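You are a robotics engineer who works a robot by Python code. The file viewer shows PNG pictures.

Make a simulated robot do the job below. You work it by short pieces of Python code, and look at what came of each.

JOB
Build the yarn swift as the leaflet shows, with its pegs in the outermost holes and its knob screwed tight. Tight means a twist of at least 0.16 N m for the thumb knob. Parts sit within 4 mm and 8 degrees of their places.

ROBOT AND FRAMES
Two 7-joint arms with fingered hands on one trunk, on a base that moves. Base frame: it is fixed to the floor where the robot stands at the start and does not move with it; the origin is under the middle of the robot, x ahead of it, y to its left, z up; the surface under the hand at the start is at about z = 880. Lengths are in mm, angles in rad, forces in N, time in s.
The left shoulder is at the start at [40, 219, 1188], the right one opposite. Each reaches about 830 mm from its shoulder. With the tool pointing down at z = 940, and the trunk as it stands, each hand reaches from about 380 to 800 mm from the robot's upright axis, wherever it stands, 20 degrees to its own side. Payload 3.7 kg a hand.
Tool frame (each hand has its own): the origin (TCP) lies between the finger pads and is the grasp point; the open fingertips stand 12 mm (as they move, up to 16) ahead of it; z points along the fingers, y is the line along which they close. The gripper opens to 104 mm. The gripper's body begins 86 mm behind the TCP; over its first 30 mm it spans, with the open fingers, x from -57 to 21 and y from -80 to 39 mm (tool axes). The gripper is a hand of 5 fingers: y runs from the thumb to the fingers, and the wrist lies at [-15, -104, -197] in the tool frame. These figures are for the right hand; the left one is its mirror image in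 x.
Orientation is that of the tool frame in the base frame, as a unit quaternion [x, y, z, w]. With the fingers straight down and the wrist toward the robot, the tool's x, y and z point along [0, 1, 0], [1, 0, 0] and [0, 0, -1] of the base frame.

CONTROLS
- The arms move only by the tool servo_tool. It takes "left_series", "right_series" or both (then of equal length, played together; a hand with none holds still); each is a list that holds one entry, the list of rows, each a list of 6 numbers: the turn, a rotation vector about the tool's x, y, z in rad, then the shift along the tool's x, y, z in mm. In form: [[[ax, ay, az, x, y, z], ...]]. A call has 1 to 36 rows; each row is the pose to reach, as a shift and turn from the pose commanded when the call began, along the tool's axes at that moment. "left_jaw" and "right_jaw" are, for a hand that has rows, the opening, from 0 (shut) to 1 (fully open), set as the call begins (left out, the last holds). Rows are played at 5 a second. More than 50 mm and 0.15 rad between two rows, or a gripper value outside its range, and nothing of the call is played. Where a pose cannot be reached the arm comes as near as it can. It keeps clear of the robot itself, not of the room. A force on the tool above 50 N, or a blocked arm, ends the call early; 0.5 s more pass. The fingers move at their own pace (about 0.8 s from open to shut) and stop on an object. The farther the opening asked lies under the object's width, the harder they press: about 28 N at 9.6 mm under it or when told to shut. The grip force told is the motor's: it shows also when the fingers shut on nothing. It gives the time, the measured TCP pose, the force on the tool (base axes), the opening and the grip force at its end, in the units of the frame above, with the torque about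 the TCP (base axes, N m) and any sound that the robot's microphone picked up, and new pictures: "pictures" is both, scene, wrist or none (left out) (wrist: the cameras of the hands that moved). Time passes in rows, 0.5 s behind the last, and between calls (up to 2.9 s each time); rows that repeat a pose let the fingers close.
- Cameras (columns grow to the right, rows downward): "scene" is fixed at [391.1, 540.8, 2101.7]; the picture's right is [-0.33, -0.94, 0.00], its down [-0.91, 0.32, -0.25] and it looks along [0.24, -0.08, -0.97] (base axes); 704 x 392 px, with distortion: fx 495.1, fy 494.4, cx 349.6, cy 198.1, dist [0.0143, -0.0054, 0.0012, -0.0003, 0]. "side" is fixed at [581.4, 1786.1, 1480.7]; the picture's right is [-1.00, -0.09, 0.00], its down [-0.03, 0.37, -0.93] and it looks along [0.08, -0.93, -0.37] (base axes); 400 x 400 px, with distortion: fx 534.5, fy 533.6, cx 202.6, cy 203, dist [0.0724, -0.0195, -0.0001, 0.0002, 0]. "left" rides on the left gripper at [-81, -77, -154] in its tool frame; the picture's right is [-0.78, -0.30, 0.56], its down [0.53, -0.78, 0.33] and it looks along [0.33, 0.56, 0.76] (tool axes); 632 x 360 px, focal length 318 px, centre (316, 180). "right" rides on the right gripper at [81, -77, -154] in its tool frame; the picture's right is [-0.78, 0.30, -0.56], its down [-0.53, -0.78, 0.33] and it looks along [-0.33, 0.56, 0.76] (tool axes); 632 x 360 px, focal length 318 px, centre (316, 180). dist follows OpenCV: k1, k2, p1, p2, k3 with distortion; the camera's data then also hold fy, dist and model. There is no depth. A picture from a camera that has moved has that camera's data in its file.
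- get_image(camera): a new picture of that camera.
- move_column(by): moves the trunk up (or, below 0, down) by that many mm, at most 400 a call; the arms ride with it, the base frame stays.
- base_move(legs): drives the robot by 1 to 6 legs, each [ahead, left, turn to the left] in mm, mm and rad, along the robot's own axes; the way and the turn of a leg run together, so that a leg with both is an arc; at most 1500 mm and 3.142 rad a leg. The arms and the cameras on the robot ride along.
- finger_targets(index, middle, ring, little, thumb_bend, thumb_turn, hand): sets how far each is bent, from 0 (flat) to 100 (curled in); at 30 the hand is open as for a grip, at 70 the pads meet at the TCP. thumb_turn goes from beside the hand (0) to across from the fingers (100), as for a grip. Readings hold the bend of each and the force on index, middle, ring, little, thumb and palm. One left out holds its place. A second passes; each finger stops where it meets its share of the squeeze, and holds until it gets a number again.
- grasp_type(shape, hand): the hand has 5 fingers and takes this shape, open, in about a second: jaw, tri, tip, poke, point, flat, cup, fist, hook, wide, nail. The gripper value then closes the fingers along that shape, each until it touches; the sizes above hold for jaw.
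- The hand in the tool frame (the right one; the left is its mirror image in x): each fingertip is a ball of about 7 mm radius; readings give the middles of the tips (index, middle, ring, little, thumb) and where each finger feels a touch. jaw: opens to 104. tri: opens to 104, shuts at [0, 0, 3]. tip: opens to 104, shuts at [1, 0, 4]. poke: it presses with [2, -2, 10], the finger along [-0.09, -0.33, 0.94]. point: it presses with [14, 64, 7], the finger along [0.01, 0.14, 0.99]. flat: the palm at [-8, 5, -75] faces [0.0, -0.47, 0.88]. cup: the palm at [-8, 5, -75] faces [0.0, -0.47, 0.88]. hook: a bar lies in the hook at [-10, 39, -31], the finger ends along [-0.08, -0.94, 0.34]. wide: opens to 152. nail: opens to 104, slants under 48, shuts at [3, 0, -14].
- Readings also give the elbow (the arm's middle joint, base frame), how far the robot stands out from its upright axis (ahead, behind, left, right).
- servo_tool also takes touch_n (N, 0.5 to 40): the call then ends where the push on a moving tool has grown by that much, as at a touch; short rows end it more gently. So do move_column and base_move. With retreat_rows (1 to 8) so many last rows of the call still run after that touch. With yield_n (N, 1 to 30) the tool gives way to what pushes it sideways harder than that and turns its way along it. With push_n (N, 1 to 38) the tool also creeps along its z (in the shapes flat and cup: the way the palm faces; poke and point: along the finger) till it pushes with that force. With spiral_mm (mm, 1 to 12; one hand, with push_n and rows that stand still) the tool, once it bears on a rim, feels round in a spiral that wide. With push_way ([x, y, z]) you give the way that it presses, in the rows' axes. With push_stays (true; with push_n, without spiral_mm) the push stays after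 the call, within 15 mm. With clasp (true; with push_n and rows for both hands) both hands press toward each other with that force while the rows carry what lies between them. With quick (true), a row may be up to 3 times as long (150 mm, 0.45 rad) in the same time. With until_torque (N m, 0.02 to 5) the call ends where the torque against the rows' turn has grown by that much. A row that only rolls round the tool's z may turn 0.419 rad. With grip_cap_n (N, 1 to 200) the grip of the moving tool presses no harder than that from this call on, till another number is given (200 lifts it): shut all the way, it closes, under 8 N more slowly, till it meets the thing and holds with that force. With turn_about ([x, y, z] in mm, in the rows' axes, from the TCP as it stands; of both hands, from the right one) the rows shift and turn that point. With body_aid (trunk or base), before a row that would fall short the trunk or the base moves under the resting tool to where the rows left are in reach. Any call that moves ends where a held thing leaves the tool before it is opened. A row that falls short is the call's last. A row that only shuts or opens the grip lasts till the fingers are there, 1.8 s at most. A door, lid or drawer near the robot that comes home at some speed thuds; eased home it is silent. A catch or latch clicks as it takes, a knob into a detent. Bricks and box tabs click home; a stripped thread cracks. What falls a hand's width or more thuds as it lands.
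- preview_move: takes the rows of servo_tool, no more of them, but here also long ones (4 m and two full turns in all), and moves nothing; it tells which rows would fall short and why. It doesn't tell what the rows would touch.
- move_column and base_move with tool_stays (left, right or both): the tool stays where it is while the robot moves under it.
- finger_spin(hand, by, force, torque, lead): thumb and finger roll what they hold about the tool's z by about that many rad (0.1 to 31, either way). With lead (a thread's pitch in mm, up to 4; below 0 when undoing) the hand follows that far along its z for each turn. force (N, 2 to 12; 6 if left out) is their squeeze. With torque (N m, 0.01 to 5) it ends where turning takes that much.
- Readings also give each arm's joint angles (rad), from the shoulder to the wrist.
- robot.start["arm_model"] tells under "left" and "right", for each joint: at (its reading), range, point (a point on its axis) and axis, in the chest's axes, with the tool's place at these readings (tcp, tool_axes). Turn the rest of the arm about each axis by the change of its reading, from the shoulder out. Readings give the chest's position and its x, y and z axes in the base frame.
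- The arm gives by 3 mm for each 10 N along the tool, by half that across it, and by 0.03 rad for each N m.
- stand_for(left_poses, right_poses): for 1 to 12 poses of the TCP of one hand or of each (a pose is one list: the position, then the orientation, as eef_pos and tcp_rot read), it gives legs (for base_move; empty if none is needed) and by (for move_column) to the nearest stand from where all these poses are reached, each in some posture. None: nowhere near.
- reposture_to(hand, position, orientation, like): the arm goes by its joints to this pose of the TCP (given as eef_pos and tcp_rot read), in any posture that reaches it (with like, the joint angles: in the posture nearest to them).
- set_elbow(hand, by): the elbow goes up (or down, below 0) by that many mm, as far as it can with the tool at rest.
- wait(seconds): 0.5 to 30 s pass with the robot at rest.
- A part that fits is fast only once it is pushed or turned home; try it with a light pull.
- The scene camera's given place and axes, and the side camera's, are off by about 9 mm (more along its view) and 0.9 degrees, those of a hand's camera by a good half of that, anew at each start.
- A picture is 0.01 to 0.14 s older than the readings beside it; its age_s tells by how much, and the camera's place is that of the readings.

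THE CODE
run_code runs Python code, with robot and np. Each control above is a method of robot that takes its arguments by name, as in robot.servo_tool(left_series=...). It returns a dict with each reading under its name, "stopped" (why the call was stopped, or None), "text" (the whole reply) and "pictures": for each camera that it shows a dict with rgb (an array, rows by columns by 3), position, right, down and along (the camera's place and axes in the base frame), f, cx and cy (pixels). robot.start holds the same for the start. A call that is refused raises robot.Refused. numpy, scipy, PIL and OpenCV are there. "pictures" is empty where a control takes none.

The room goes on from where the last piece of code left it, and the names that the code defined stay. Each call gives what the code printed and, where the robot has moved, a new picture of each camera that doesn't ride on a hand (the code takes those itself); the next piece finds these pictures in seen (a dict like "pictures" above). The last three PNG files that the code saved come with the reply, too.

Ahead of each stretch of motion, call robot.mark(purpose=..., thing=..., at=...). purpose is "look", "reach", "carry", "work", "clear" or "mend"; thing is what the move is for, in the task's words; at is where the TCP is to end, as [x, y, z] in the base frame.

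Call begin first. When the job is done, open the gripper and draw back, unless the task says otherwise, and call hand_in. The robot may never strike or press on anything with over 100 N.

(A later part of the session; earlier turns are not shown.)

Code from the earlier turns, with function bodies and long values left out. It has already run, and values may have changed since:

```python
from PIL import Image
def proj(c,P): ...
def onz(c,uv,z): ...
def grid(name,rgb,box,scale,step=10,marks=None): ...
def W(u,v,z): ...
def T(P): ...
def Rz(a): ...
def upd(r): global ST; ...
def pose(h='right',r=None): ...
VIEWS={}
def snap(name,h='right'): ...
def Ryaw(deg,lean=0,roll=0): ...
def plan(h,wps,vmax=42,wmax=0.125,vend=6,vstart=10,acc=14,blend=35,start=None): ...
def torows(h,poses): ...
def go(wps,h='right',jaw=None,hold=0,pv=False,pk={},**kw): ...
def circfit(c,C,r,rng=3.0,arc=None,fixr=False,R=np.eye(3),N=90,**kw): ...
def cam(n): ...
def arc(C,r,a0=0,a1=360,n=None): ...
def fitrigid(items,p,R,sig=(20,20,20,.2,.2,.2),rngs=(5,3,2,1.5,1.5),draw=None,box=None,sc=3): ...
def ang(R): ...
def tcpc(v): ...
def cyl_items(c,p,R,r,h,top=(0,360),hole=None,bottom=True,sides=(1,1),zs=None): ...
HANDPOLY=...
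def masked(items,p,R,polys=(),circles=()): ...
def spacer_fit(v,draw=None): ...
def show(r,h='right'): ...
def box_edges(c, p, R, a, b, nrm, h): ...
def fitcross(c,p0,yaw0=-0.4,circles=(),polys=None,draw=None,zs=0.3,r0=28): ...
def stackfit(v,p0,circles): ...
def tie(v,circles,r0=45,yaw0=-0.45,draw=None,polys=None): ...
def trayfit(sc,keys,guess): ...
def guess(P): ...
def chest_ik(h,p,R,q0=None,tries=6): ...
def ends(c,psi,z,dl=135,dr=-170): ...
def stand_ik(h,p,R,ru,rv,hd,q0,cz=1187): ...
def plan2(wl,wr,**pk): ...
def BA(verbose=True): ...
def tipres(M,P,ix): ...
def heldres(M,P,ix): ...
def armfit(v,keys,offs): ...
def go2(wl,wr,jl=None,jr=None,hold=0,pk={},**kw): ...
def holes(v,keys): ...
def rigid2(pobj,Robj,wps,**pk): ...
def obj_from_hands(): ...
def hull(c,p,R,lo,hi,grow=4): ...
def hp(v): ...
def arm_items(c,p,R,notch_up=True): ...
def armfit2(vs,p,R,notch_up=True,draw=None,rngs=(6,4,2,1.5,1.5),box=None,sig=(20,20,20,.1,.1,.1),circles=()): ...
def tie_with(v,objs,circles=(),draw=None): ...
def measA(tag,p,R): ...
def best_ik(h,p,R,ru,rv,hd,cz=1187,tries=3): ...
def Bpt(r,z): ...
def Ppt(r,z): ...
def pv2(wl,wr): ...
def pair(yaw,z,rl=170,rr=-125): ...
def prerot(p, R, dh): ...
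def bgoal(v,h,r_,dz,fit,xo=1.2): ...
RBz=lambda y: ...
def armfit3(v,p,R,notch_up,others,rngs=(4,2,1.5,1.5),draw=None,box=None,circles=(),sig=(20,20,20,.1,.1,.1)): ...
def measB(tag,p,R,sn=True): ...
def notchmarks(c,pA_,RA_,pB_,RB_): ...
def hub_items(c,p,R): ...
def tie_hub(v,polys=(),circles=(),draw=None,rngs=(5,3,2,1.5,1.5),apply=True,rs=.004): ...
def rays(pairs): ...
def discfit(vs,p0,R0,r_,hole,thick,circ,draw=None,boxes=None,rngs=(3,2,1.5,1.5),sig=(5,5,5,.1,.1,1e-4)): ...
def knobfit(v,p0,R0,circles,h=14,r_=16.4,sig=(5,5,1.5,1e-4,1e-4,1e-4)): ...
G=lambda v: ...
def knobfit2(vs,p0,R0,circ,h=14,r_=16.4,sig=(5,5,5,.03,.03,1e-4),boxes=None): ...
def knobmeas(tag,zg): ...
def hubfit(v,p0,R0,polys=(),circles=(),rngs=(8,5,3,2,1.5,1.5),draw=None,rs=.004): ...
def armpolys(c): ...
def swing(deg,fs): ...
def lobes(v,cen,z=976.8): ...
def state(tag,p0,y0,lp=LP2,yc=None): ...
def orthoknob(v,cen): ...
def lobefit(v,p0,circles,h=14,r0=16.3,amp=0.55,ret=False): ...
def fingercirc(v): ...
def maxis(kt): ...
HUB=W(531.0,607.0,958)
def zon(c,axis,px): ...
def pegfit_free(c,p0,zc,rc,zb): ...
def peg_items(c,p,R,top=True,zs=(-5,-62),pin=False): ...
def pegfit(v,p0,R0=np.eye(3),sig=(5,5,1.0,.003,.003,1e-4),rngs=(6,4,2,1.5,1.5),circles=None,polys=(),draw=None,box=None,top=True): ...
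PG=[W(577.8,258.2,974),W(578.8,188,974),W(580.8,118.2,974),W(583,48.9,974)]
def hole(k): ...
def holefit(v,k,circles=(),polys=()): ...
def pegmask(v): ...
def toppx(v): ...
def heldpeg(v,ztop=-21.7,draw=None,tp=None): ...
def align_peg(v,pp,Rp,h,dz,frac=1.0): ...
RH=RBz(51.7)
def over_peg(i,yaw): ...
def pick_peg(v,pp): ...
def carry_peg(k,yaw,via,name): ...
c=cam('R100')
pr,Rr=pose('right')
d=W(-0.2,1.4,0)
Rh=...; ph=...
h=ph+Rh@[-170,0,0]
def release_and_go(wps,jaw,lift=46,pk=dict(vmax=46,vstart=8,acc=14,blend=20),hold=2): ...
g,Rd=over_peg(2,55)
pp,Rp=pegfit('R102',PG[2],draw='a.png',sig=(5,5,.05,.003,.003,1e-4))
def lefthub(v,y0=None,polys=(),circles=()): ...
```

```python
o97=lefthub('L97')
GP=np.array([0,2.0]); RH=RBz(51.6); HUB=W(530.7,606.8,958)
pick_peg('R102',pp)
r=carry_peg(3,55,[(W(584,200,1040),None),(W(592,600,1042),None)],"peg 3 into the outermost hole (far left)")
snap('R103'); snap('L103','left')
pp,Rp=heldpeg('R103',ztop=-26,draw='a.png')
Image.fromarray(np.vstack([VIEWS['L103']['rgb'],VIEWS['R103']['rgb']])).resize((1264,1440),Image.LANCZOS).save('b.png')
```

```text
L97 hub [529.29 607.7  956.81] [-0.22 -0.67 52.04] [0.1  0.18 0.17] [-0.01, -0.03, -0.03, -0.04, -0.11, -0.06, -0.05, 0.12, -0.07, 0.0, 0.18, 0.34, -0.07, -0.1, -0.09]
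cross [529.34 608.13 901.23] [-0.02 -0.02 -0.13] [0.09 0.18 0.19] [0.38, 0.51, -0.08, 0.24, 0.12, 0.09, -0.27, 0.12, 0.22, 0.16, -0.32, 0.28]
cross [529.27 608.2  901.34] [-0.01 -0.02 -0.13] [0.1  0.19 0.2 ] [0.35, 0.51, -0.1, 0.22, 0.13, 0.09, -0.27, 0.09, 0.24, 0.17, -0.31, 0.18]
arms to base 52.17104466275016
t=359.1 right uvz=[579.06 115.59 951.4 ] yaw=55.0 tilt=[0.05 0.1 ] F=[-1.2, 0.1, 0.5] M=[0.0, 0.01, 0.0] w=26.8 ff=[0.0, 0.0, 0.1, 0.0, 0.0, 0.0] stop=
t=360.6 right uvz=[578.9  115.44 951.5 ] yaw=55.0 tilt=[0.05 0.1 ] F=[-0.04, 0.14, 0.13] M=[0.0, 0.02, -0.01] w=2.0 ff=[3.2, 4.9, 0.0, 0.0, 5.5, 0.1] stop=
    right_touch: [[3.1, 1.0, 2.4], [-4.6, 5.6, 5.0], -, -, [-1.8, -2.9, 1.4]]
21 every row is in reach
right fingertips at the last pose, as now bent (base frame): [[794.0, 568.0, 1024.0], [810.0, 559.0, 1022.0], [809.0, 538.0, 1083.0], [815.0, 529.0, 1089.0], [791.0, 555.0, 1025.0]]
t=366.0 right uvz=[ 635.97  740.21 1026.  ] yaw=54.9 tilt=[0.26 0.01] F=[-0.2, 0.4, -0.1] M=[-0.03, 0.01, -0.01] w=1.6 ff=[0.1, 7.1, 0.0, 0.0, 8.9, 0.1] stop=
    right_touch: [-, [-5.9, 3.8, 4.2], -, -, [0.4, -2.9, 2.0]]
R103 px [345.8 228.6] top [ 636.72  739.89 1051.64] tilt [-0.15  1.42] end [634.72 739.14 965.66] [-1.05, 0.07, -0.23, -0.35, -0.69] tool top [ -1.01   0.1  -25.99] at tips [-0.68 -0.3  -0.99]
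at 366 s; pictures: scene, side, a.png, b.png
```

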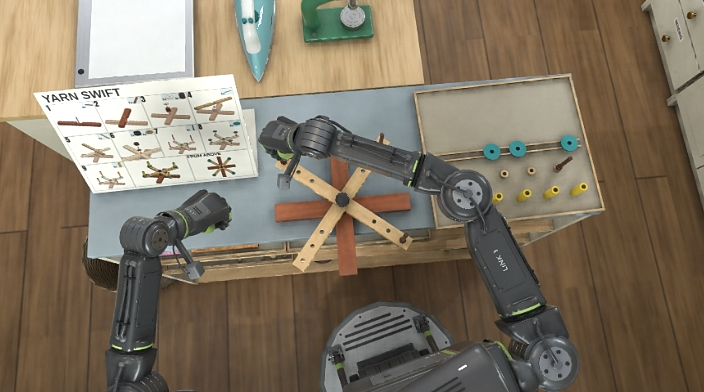

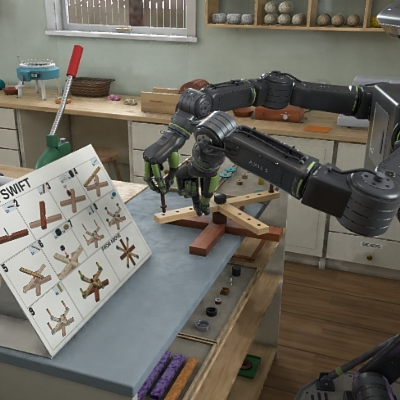

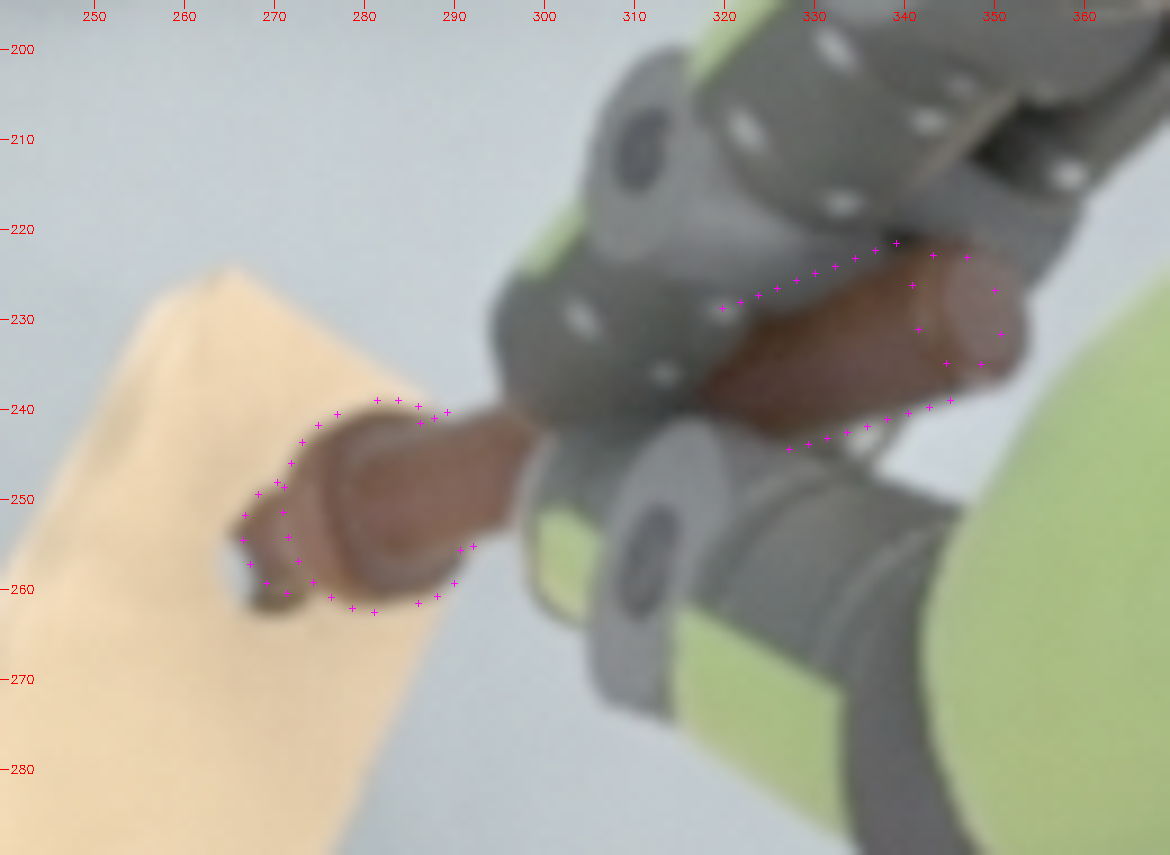

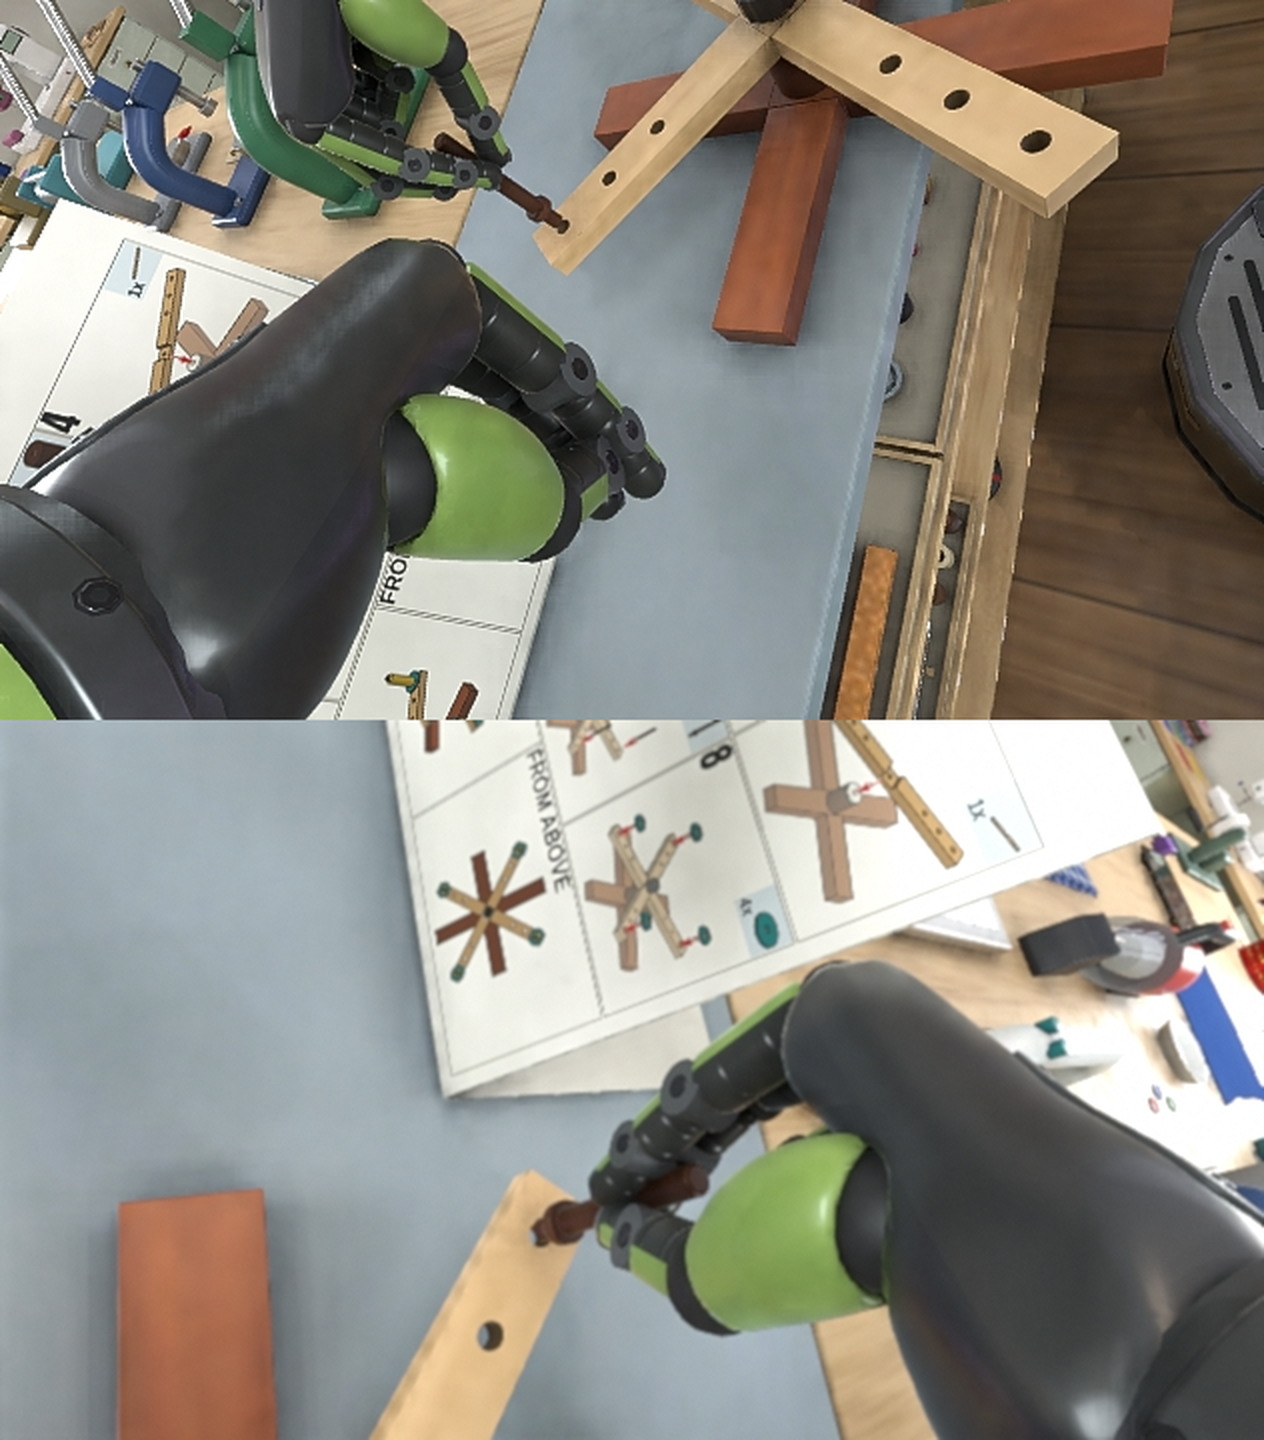

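```python
def two_view_peg(tag,k,pp,Rp,tp,polyL,hpx=None,boxL=None):
    vL,vR='L'+tag,'R'+tag; cL=cam(vL); q=proj(cL,[hole(k),HUB+[0,0,10]])
    pL,RL=hubfit(vL,HUB+W(0,0,-1),RH,polys=[polyL],circles=[(q[1,0],q[1,1],20),(q[0,0],q[0,1],9)],rs=0.02)
    H=hole(k); hL=pL+RL@Rz(k*np.pi/2)@np.array([0,170.,0]); VIEWS[vL]['position']=VIEWS[vL]['position']+(H-hL)
    cR=cam(vR); tcv,Rv=tcpc(vR); q=proj(cR,[tcv+Rv@[0,0,z] for z in (-20,0,20,40,52,62)]+[HUB+[0,0,15]])
    circ=[(a,b,r_) for (a,b),r_ in zip(q,(22,24,16,13,15,10,45))]
    Rk=RBz(ang(RL)[2]); its=masked(hub_items(cR,HUB,Rk),HUB,Rk,[HANDPOLY+[[12,0]]],circ)
    p,R,sdv,er=fitrigid([(it[0],(it[1][0]+Rk.T@(HUB-H),it[1][1])) for it in its],H,Rk,sig=(6,6,1.0,.002,.002,.01),rngs=(6,4,2,1.5)); print('hole in right view',T(p),ang(R),er)
    VIEWS[vR]['position']=VIEWS[vR]['position']+(H-p); pp=pp+(H-p)
    cL,cR=cam(vL),cam(vR); st=VIEWS[vR]['st']; tcv,Rv=tcpc(vR); tips=np.array(st['right_fingertips'])@Rv.T+tcv; q=proj(cR,tips)
    pp0,Rp0=pp.copy(),Rp.copy()
    its=masked(peg_items(cR,pp,Rp,top=True),pp,Rp,circles=[(q[0,0],q[0,1],15),(q[4,0],q[4,1],17),(325,222,9)])
    d=Rp.T@(cL['position']-pp); a=np.degrees(np.arctan2(d[1],d[0]))
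    its+=cyl_items(cL,pp,Rp,4.95,60,top=None,bottom=False,zs=(-42,-63))+[(cL,arc((0,0,-71.8),7.95,a-80,a+80,n=16))]+cyl_items(cL,pp,Rp,4.6,60,top=None,bottom=False,zs=(-77,-82))+cyl_items(cL,pp,Rp,7.95,60,top=None,bottom=False,zs=(-68.7,-71.3))
    p,R,sdv,er=fitrigid(its,pp,Rp,sig=(4,4,2,.06,.06,1e-4),rngs=(4,3,2,1.5,1.5)); end=p+R@[0,0,-86]
    print('peg top',T(p),'tilt',ang(R)[:2],'end',T(end),'end-hole',T(end-H),er,'tool top',Rv.T@(p-tcv))
    for c,f,bx,sc in ((cR,'a.png',(250,205,360,285),9),(cL,'b.png',boxL,12)):
        mk=[proj(c,p+it[1][0][::2]@R.T) for it in its if np.allclose(it[0]['position'],c['position'])]+[proj(c,H+arc((0,0,0),4.9,n=12)[0]),proj(c,p+arc((0,0,-85.5),4.2,n=12)[0]@R.T)]
        grid(f,c['rgb'],bx,sc,10,marks=np.vstack(mk))
    return p,R,H
pp,Rp=heldpeg('R103',ztop=-25.5,tp=np.array([347.8,229]))
pp,Rp,H=two_view_peg('103',3,pp,Rp,None,[(120,0),(230,0),(275,95),(270,110),(150,110)],boxL=(225,70,305,140))
```

```text
R103 px [347.8 229. ] top [ 638.5   739.73 1051.13] tilt [0.27 2.64] end [634.57 739.15 965.22] [-0.63, 0.44, -0.27, -0.44, -0.57] tool top [ -2.56   0.99 -25.49] at tips [-1.75  0.31 -0.52]
L103 hub [529.78 605.33 957.06] [-0.21 -0.87 51.81] [0.11 0.21 0.19] [-0.06, -0.0, -0.0, -0.01, -0.12, -0.08, 0.05, 0.14, -0.08, -0.02, 0.19, 0.59, -0.13, -0.13]
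hole in right view [637.83 737.72 957.06] [-0.01  0.   50.93] [0.02, 0.01, 0.06, -0.13]
peg top [ 637.87  742.36 1051.83] tilt [0.08 3.36] end [632.96 741.25 965.98] end-hole [-3.33  1.22  7.98] [-0.39, 0.27, -0.27, 0.1, -0.29, 0.17, 0.27, -0.45, 0.24, -0.34, 0.21] tool top [ -3.11   1.78 -25.26]
at 366 s; pictures: a.png, b.png
```

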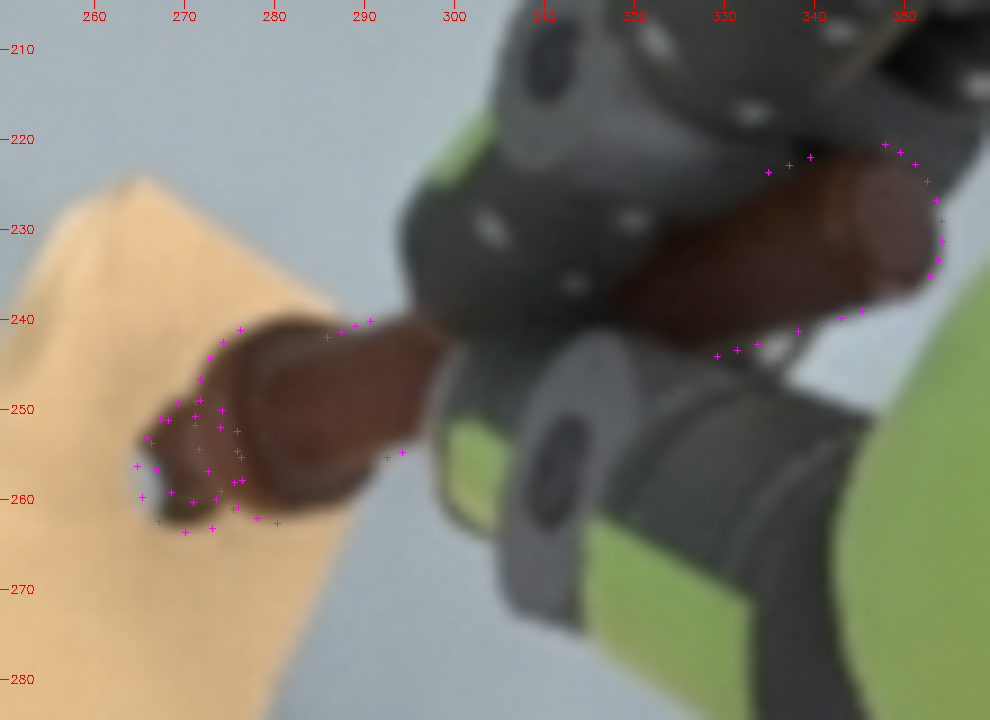

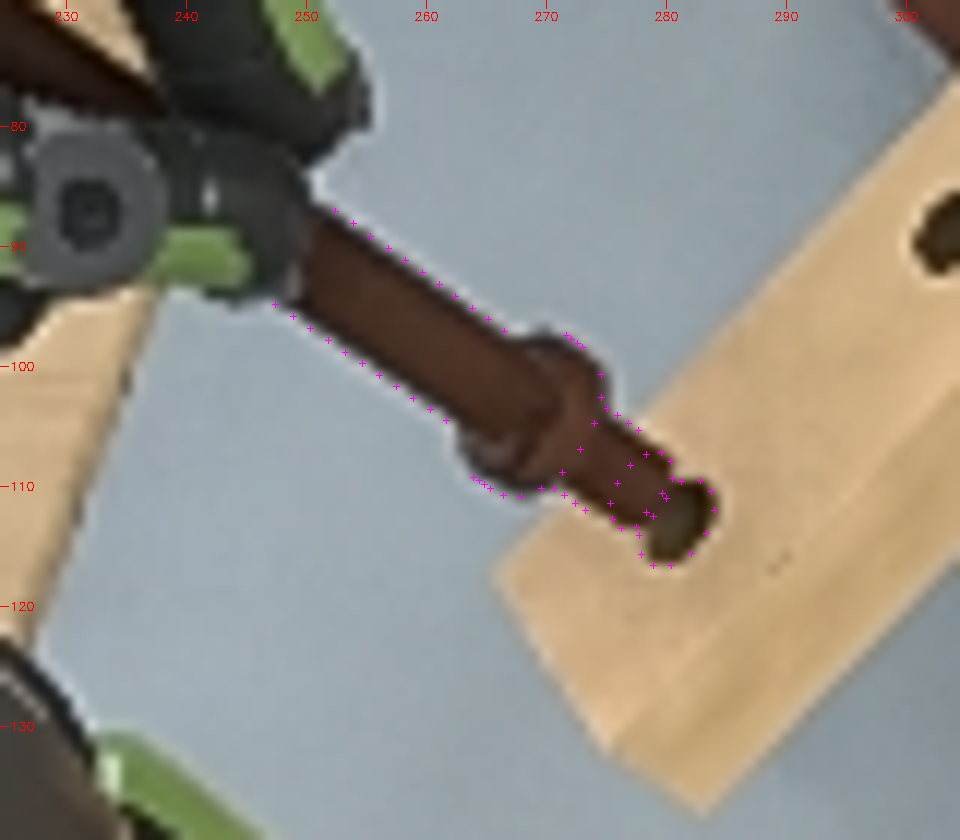

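```python
g,Rg=align_peg('R103',pp,Rp,H+W(-0.4,0,0),3.0); pq,Rq=pose('right')
D=Rg@Rq.T; pp_pred=H+[0,0,89]
r=go([(g,Rg)],pk=dict(vmax=5,wmax=0.04,vstart=4,vend=3))
snap('R104'); snap('L104','left')
pp,Rp=heldpeg('R104',ztop=-25.3,tp=np.array([347.8,229]))
pp,Rp,H=two_view_peg('104',3,pp,Rp,None,[(120,0),(230,0),(275,95),(270,110),(150,110)],boxL=(225,70,305,140))
```

```text
t=366.9 right uvz=[ 635.2   738.78 1021.6 ] yaw=55.0 tilt=[-2.24 -2.13] F=[0.8, 0.6, 0.2] M=[0.02, -0.02, -0.01] w=0.5 ff=[0.0, 7.2, 0.0, 0.1, 8.4, 0.1] stop=
    right_touch: [-, [-6.1, 4.1, 4.4], -, -, [-0.6, -2.3, 2.8]]
R104 px [347.8 229. ] top [ 636.52  738.89 1046.82] tilt [ 0.57 -1.11] end [637.92 740.14 960.84] [-0.65, 0.15, -0.19, -0.62, -0.33] tool top [ -2.88   1.03 -25.17] at tips [-2.01  0.56 -0.19]
L104 hub [529.87 605.43 957.1 ] [-0.21 -0.9  51.84] [0.11 0.2  0.18] [-0.05, -0.04, -0.03, 0.02, -0.14, -0.09, -0.04, 0.16, -0.08, -0.03, 0.18, 0.7, -0.18, -0.15]
hole in right view [637.83 738.06 957.36] [ 0.02 -0.02 50.92] [-0.02, 0.17, -0.01, -0.04, -0.18]
peg top [ 635.62  740.79 1047.01] tilt [ 0.66 -0.69] end [636.38 742.   961.02] end-hole [0.08 1.97 3.02] [-0.37, 0.44, -0.36, 0.0, -0.26, 0.21, 0.2, -0.47, 0.22, -0.41, 0.16] tool top [ -3.41   1.32 -24.69]
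at 367 s; pictures: scene, side, a.png, b.png
```

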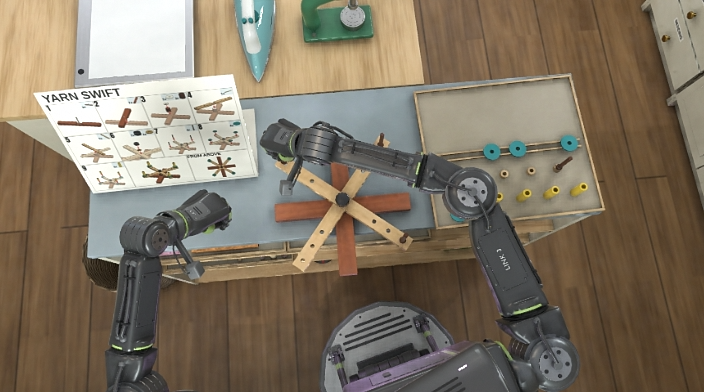

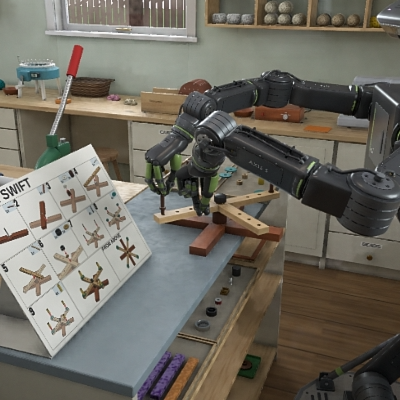

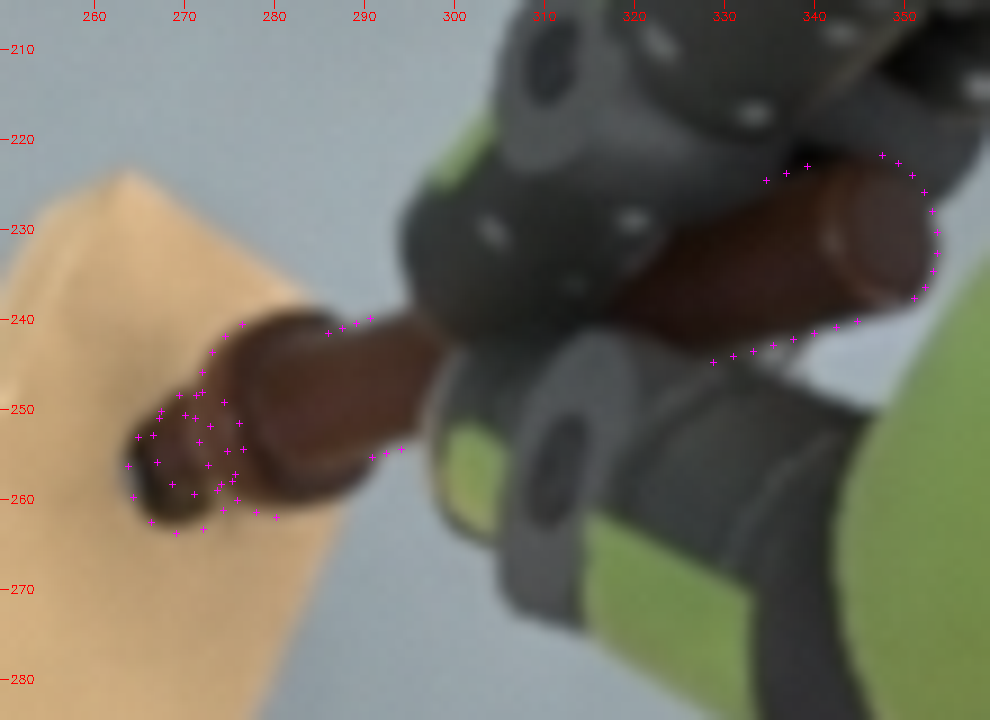

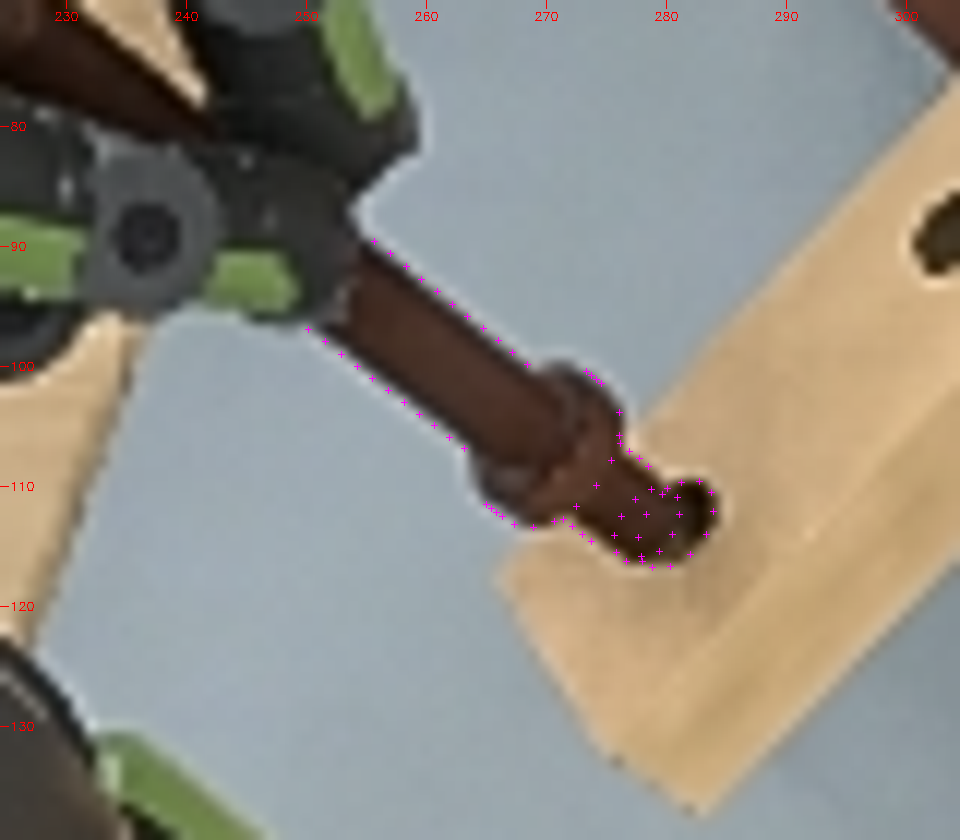

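```python
pr,Rr=pose('right'); d=W(-0.25,-1.9,0)
r=go([(pr+d+[0,0,-0.8],None),(pr+d+[0,0,-17.8],None)],pk=dict(vmax=3.5,vstart=1.8,vend=2,acc=1.2,blend=0.3),touch_n=3)
snap('R105'); snap('L105','left')
grid('a.png',VIEWS['R105']['rgb'],(250,205,360,285),9,10); grid('b.png',VIEWS['L105']['rgb'],(225,70,305,140),12,10)
pL,RL=hubfit('L105',HUB+W(0,0,-1),RH,polys=[[(120,0),(230,0),(290,105),(280,125),(150,125)]],circles=[(382,3,20)],rs=0.02)
```

```text
t=368.8 right uvz=[ 634.7   735.87 1003.  ] yaw=55.0 tilt=[-2.24 -2.13] F=[0.7, 0.4, 0.6] M=[-0.01, 0.03, -0.01] w=0.5 ff=[0.0, 7.3, 0.1, 0.0, 8.4, 0.0] stop=
    right_touch: [-, [-5.6, 4.0, 3.3], -, -, [0.3, -3.5, 3.7]]
L105 hub [529.88 605.52 957.13] [-0.24 -0.38 51.84] [0.11 0.21 0.19] [-0.04, -0.03, -0.07, 0.01, -0.15, -0.06, -0.08, 0.13, -0.08, 0.01, 0.16, -0.24, -0.2]
at 369 s; pictures: scene, side, a.png, b.png
```

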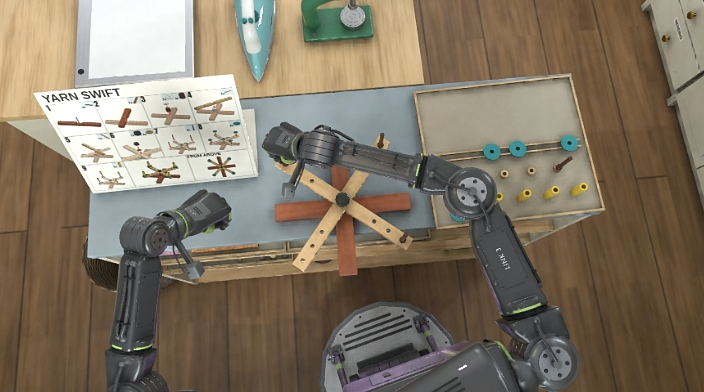

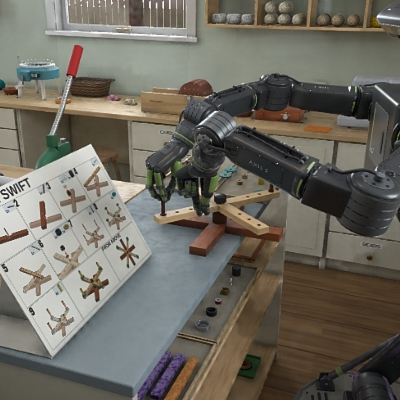

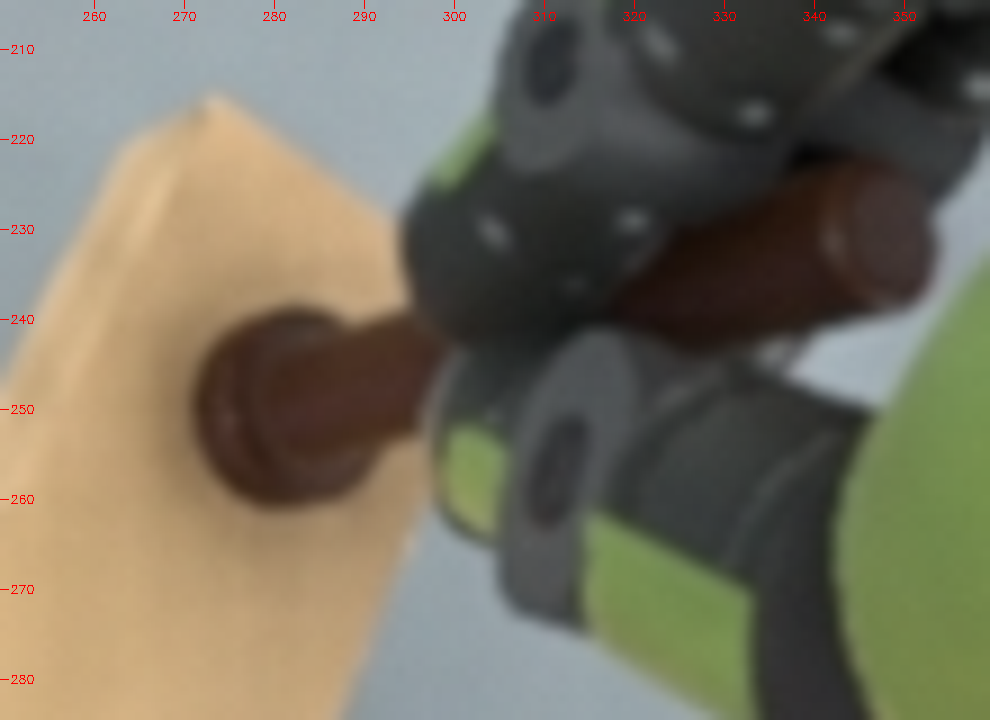

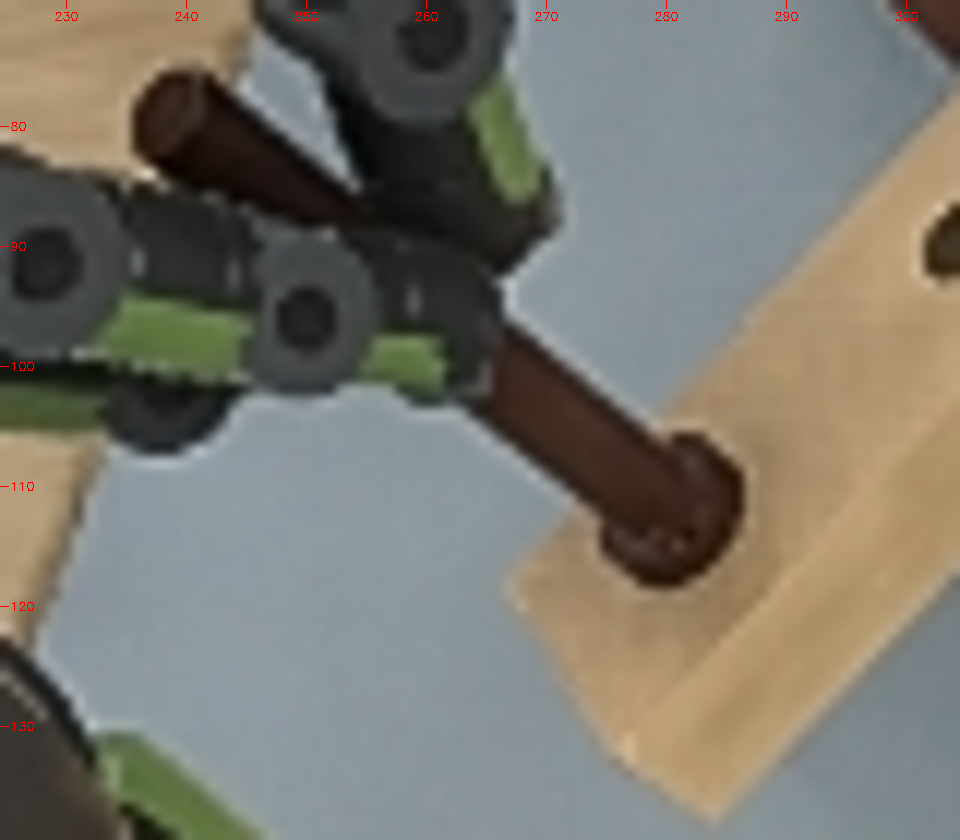

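```python
import inspect
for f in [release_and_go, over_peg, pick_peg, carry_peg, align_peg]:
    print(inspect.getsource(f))
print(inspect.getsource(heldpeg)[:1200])
print(T(pose('right')[0]), [T(hole(k)) for k in range(4)], T(PG[3]))
```

```text
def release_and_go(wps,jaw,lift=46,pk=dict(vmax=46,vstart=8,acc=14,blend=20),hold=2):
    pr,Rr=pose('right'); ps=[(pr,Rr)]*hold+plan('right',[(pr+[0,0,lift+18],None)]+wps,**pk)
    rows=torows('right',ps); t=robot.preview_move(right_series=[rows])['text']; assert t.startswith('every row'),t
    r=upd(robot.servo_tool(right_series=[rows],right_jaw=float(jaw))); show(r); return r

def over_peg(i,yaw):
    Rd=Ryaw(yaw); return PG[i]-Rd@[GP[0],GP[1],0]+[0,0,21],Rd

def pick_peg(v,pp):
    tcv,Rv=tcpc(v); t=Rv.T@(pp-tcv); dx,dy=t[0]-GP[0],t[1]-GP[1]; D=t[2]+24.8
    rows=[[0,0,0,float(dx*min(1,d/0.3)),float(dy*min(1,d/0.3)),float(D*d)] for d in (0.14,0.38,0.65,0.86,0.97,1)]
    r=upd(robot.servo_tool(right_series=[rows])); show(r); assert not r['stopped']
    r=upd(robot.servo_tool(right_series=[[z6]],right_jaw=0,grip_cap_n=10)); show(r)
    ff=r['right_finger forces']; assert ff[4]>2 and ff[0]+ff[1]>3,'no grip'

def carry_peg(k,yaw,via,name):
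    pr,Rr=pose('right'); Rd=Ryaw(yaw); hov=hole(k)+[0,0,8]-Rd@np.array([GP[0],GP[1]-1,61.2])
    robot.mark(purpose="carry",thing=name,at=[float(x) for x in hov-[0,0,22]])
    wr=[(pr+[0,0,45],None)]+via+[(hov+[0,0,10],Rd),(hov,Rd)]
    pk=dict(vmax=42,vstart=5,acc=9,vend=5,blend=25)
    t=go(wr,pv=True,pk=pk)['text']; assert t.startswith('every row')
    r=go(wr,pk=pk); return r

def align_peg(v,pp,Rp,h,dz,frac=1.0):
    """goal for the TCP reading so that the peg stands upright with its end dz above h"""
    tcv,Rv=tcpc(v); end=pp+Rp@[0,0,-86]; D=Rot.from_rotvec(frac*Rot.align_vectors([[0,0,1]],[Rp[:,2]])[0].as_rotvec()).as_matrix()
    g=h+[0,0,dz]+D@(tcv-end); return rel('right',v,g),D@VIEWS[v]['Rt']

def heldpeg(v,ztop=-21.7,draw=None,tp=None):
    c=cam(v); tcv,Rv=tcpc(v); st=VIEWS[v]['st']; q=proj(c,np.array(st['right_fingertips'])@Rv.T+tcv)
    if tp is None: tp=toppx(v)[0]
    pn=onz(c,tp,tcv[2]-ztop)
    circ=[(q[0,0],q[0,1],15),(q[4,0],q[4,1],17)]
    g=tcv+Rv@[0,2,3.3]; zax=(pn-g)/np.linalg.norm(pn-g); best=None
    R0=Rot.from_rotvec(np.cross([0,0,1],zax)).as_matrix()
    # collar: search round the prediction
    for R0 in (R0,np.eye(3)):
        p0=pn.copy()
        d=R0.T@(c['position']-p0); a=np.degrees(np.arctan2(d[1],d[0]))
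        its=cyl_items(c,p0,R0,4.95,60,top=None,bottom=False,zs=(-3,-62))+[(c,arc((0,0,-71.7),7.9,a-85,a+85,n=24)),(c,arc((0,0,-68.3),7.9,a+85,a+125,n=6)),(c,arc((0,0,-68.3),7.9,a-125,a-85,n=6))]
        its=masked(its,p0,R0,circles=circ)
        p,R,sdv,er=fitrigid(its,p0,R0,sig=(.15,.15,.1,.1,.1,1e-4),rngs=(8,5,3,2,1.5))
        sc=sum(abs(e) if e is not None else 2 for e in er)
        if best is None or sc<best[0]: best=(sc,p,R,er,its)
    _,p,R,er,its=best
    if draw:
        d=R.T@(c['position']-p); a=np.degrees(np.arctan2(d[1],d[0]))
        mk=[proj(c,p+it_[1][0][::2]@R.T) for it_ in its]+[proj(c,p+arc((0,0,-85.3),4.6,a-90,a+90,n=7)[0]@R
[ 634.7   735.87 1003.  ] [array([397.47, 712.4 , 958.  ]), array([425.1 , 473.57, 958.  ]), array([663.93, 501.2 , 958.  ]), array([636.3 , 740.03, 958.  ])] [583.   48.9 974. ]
at 369 s; pictures: none, as the robot has not moved
```

```python
g,Rd=over_peg(3,62)
robot.mark(purpose="reach",thing="fourth peg",at=[float(x) for x in g-[0,0,46]])
r=release_and_go([(W(592,610,1066),None),(W(588,300,1055),Rd),(g+[0,0,16],Rd),(g,Rd)],0.25)
snap('P4'); pp,Rp=pegfit('P4',PG[3],sig=(5,5,.05,.003,.003,1e-4),draw='a.png')
snap('L70','left'); lefthub('L70')
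```

```text
t=375.2 right uvz=[582.47  47.33 994.8 ] yaw=62.4 tilt=[0. 0.] F=[-0.1, -0.1, -0.3] M=[-0.03, 0.0, 0.02] w=27.5 ff=[0.0, 0.0, 0.0, 0.0, 0.0, 0.0] stop=
P4 peg top [583.36  48.44 973.99] tilt [ 0.03 -0.13] end [583.53  48.54 887.99] [0.12 0.08 0.05 0.11 0.12] [-0.61, 0.4, -0.11, -0.1] tool [-0.08  0.15 20.82]
L70 hub [530.49 605.35 955.82] [-0.07 -0.74 51.75] [0.1  0.2  0.18] [-0.03, -0.03, 0.03, 0.03, -0.11, -0.13, -0.04, 0.1, -0.09, -0.02, 0.2, -0.12, -0.13, 1.25]
cross [530.56 605.5  899.99] [-0.    0.01 -0.12] [0.11 0.2  0.22] [0.35, 0.46, -0.2, 0.02, 0.15, 0.12, -0.23, 0.11, 0.19, 0.1, -0.31, 0.68]
cross [530.56 605.52 900.  ] [-0.    0.01 -0.12] [0.11 0.2  0.22] [0.35, 0.47, -0.2, 0.02, 0.15, 0.12, -0.23, 0.11, 0.19, 0.1, -0.31, 0.68]
arms to base 51.867667674024965
at 375 s; pictures: scene, side, a.png
```

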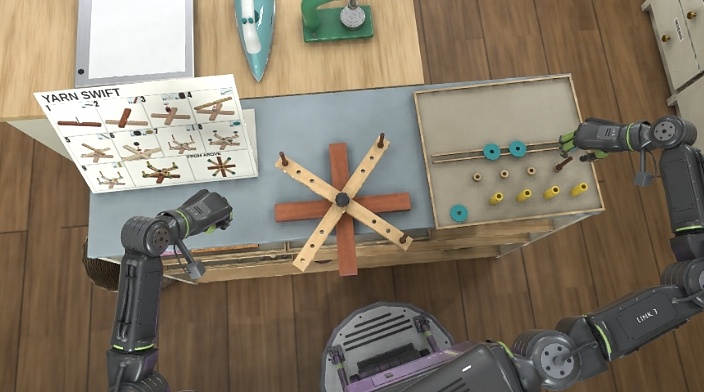

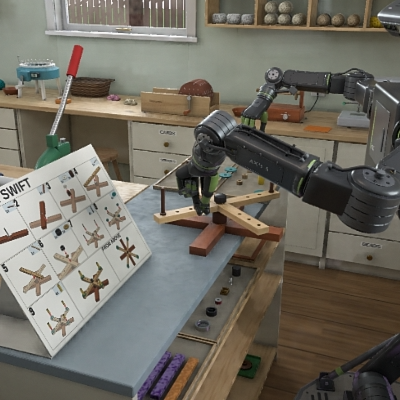

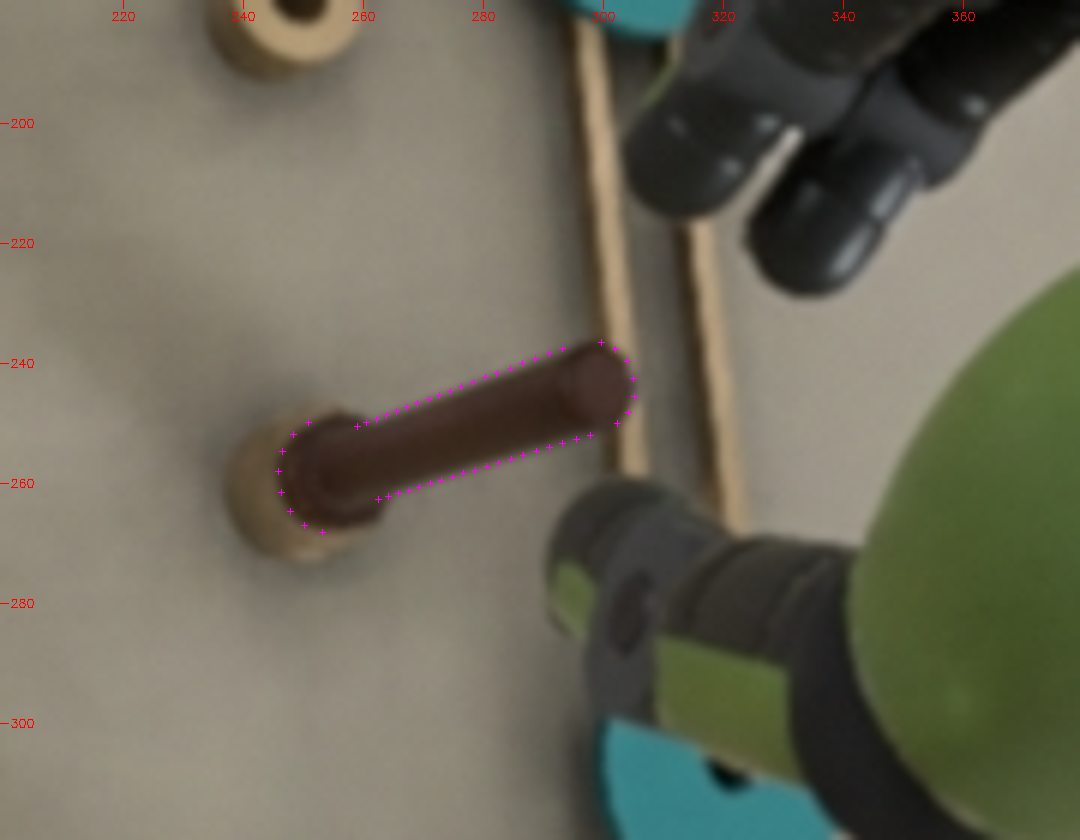

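```python
pick_peg('P4',pp)
Rd=Ryaw(75)
r=carry_peg(0,75,[(W(575,120,1040),None),(W(545,470,1052),Ryaw(70)),(W(440,665,1048),Rd)],"fourth peg")
snap('R71'); snap('L71','left')
pp,Rp=heldpeg('R71',ztop=-25.3,draw='c.png')
from PIL import Image
Image.fromarray(G('R71')).resize((1264,720)).save('a.png'); Image.fromarray(VIEWS['L71']['rgb']).resize((1264,720)).save('b.png')
```

```text
t=376.6 right uvz=[583.76  46.73 948.6 ] yaw=62.4 tilt=[0.04 0.11] F=[0.4, -0.1, 0.4] M=[0.03, -0.04, -0.01] w=27.5 ff=[0.0, 0.0, 0.1, 0.0, 0.1, 0.0] stop=
t=378.5 right uvz=[583.88  47.07 949.1 ] yaw=62.4 tilt=[0. 0.] F=[0.01, 0.16, 0.25] M=[0.02, 0.0, 0.01] w=2.8 ff=[3.4, 3.9, 0.0, 0.0, 5.3, 0.1] stop=
    right_touch: [[4.2, 2.0, 3.8], [-5.1, 3.1, 2.9], -, -, [-0.5, -3.8, 2.8]]
23 every row is in reach
right fingertips at the last pose, as now bent (base frame): [[557.0, 598.0, 1024.0], [573.0, 591.0, 1025.0], [580.0, 572.0, 1088.0], [589.0, 566.0, 1094.0], [557.0, 582.0, 1026.0]]
t=384.2 right uvz=[ 400.23  711.3  1028.1 ] yaw=74.8 tilt=[-0.11  0.03] F=[-0.8, -0.3, -1.1] M=[0.01, -0.04, -0.02] w=0.3 ff=[7.4, 8.3, 0.0, 0.1, 5.2, 0.0] stop=
    right_touch: [[3.9, -0.4, 4.8], [-6.8, 5.0, 4.3], -, -, [-0.4, -3.1, 2.4]]
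R71 px [354.9 239.1] top [ 407.16  706.99 1053.31] tilt [18.69  7.81] end [388.81 730.34 972.6 ] [1.12, 0.11, -0.09, -0.16, 0.07] tool top [ -8.74  -1.67 -25.3 ] at tips [-1.75  3.47 -1.86]
at 384 s; pictures: scene, side, c.png, a.png, b.png
```

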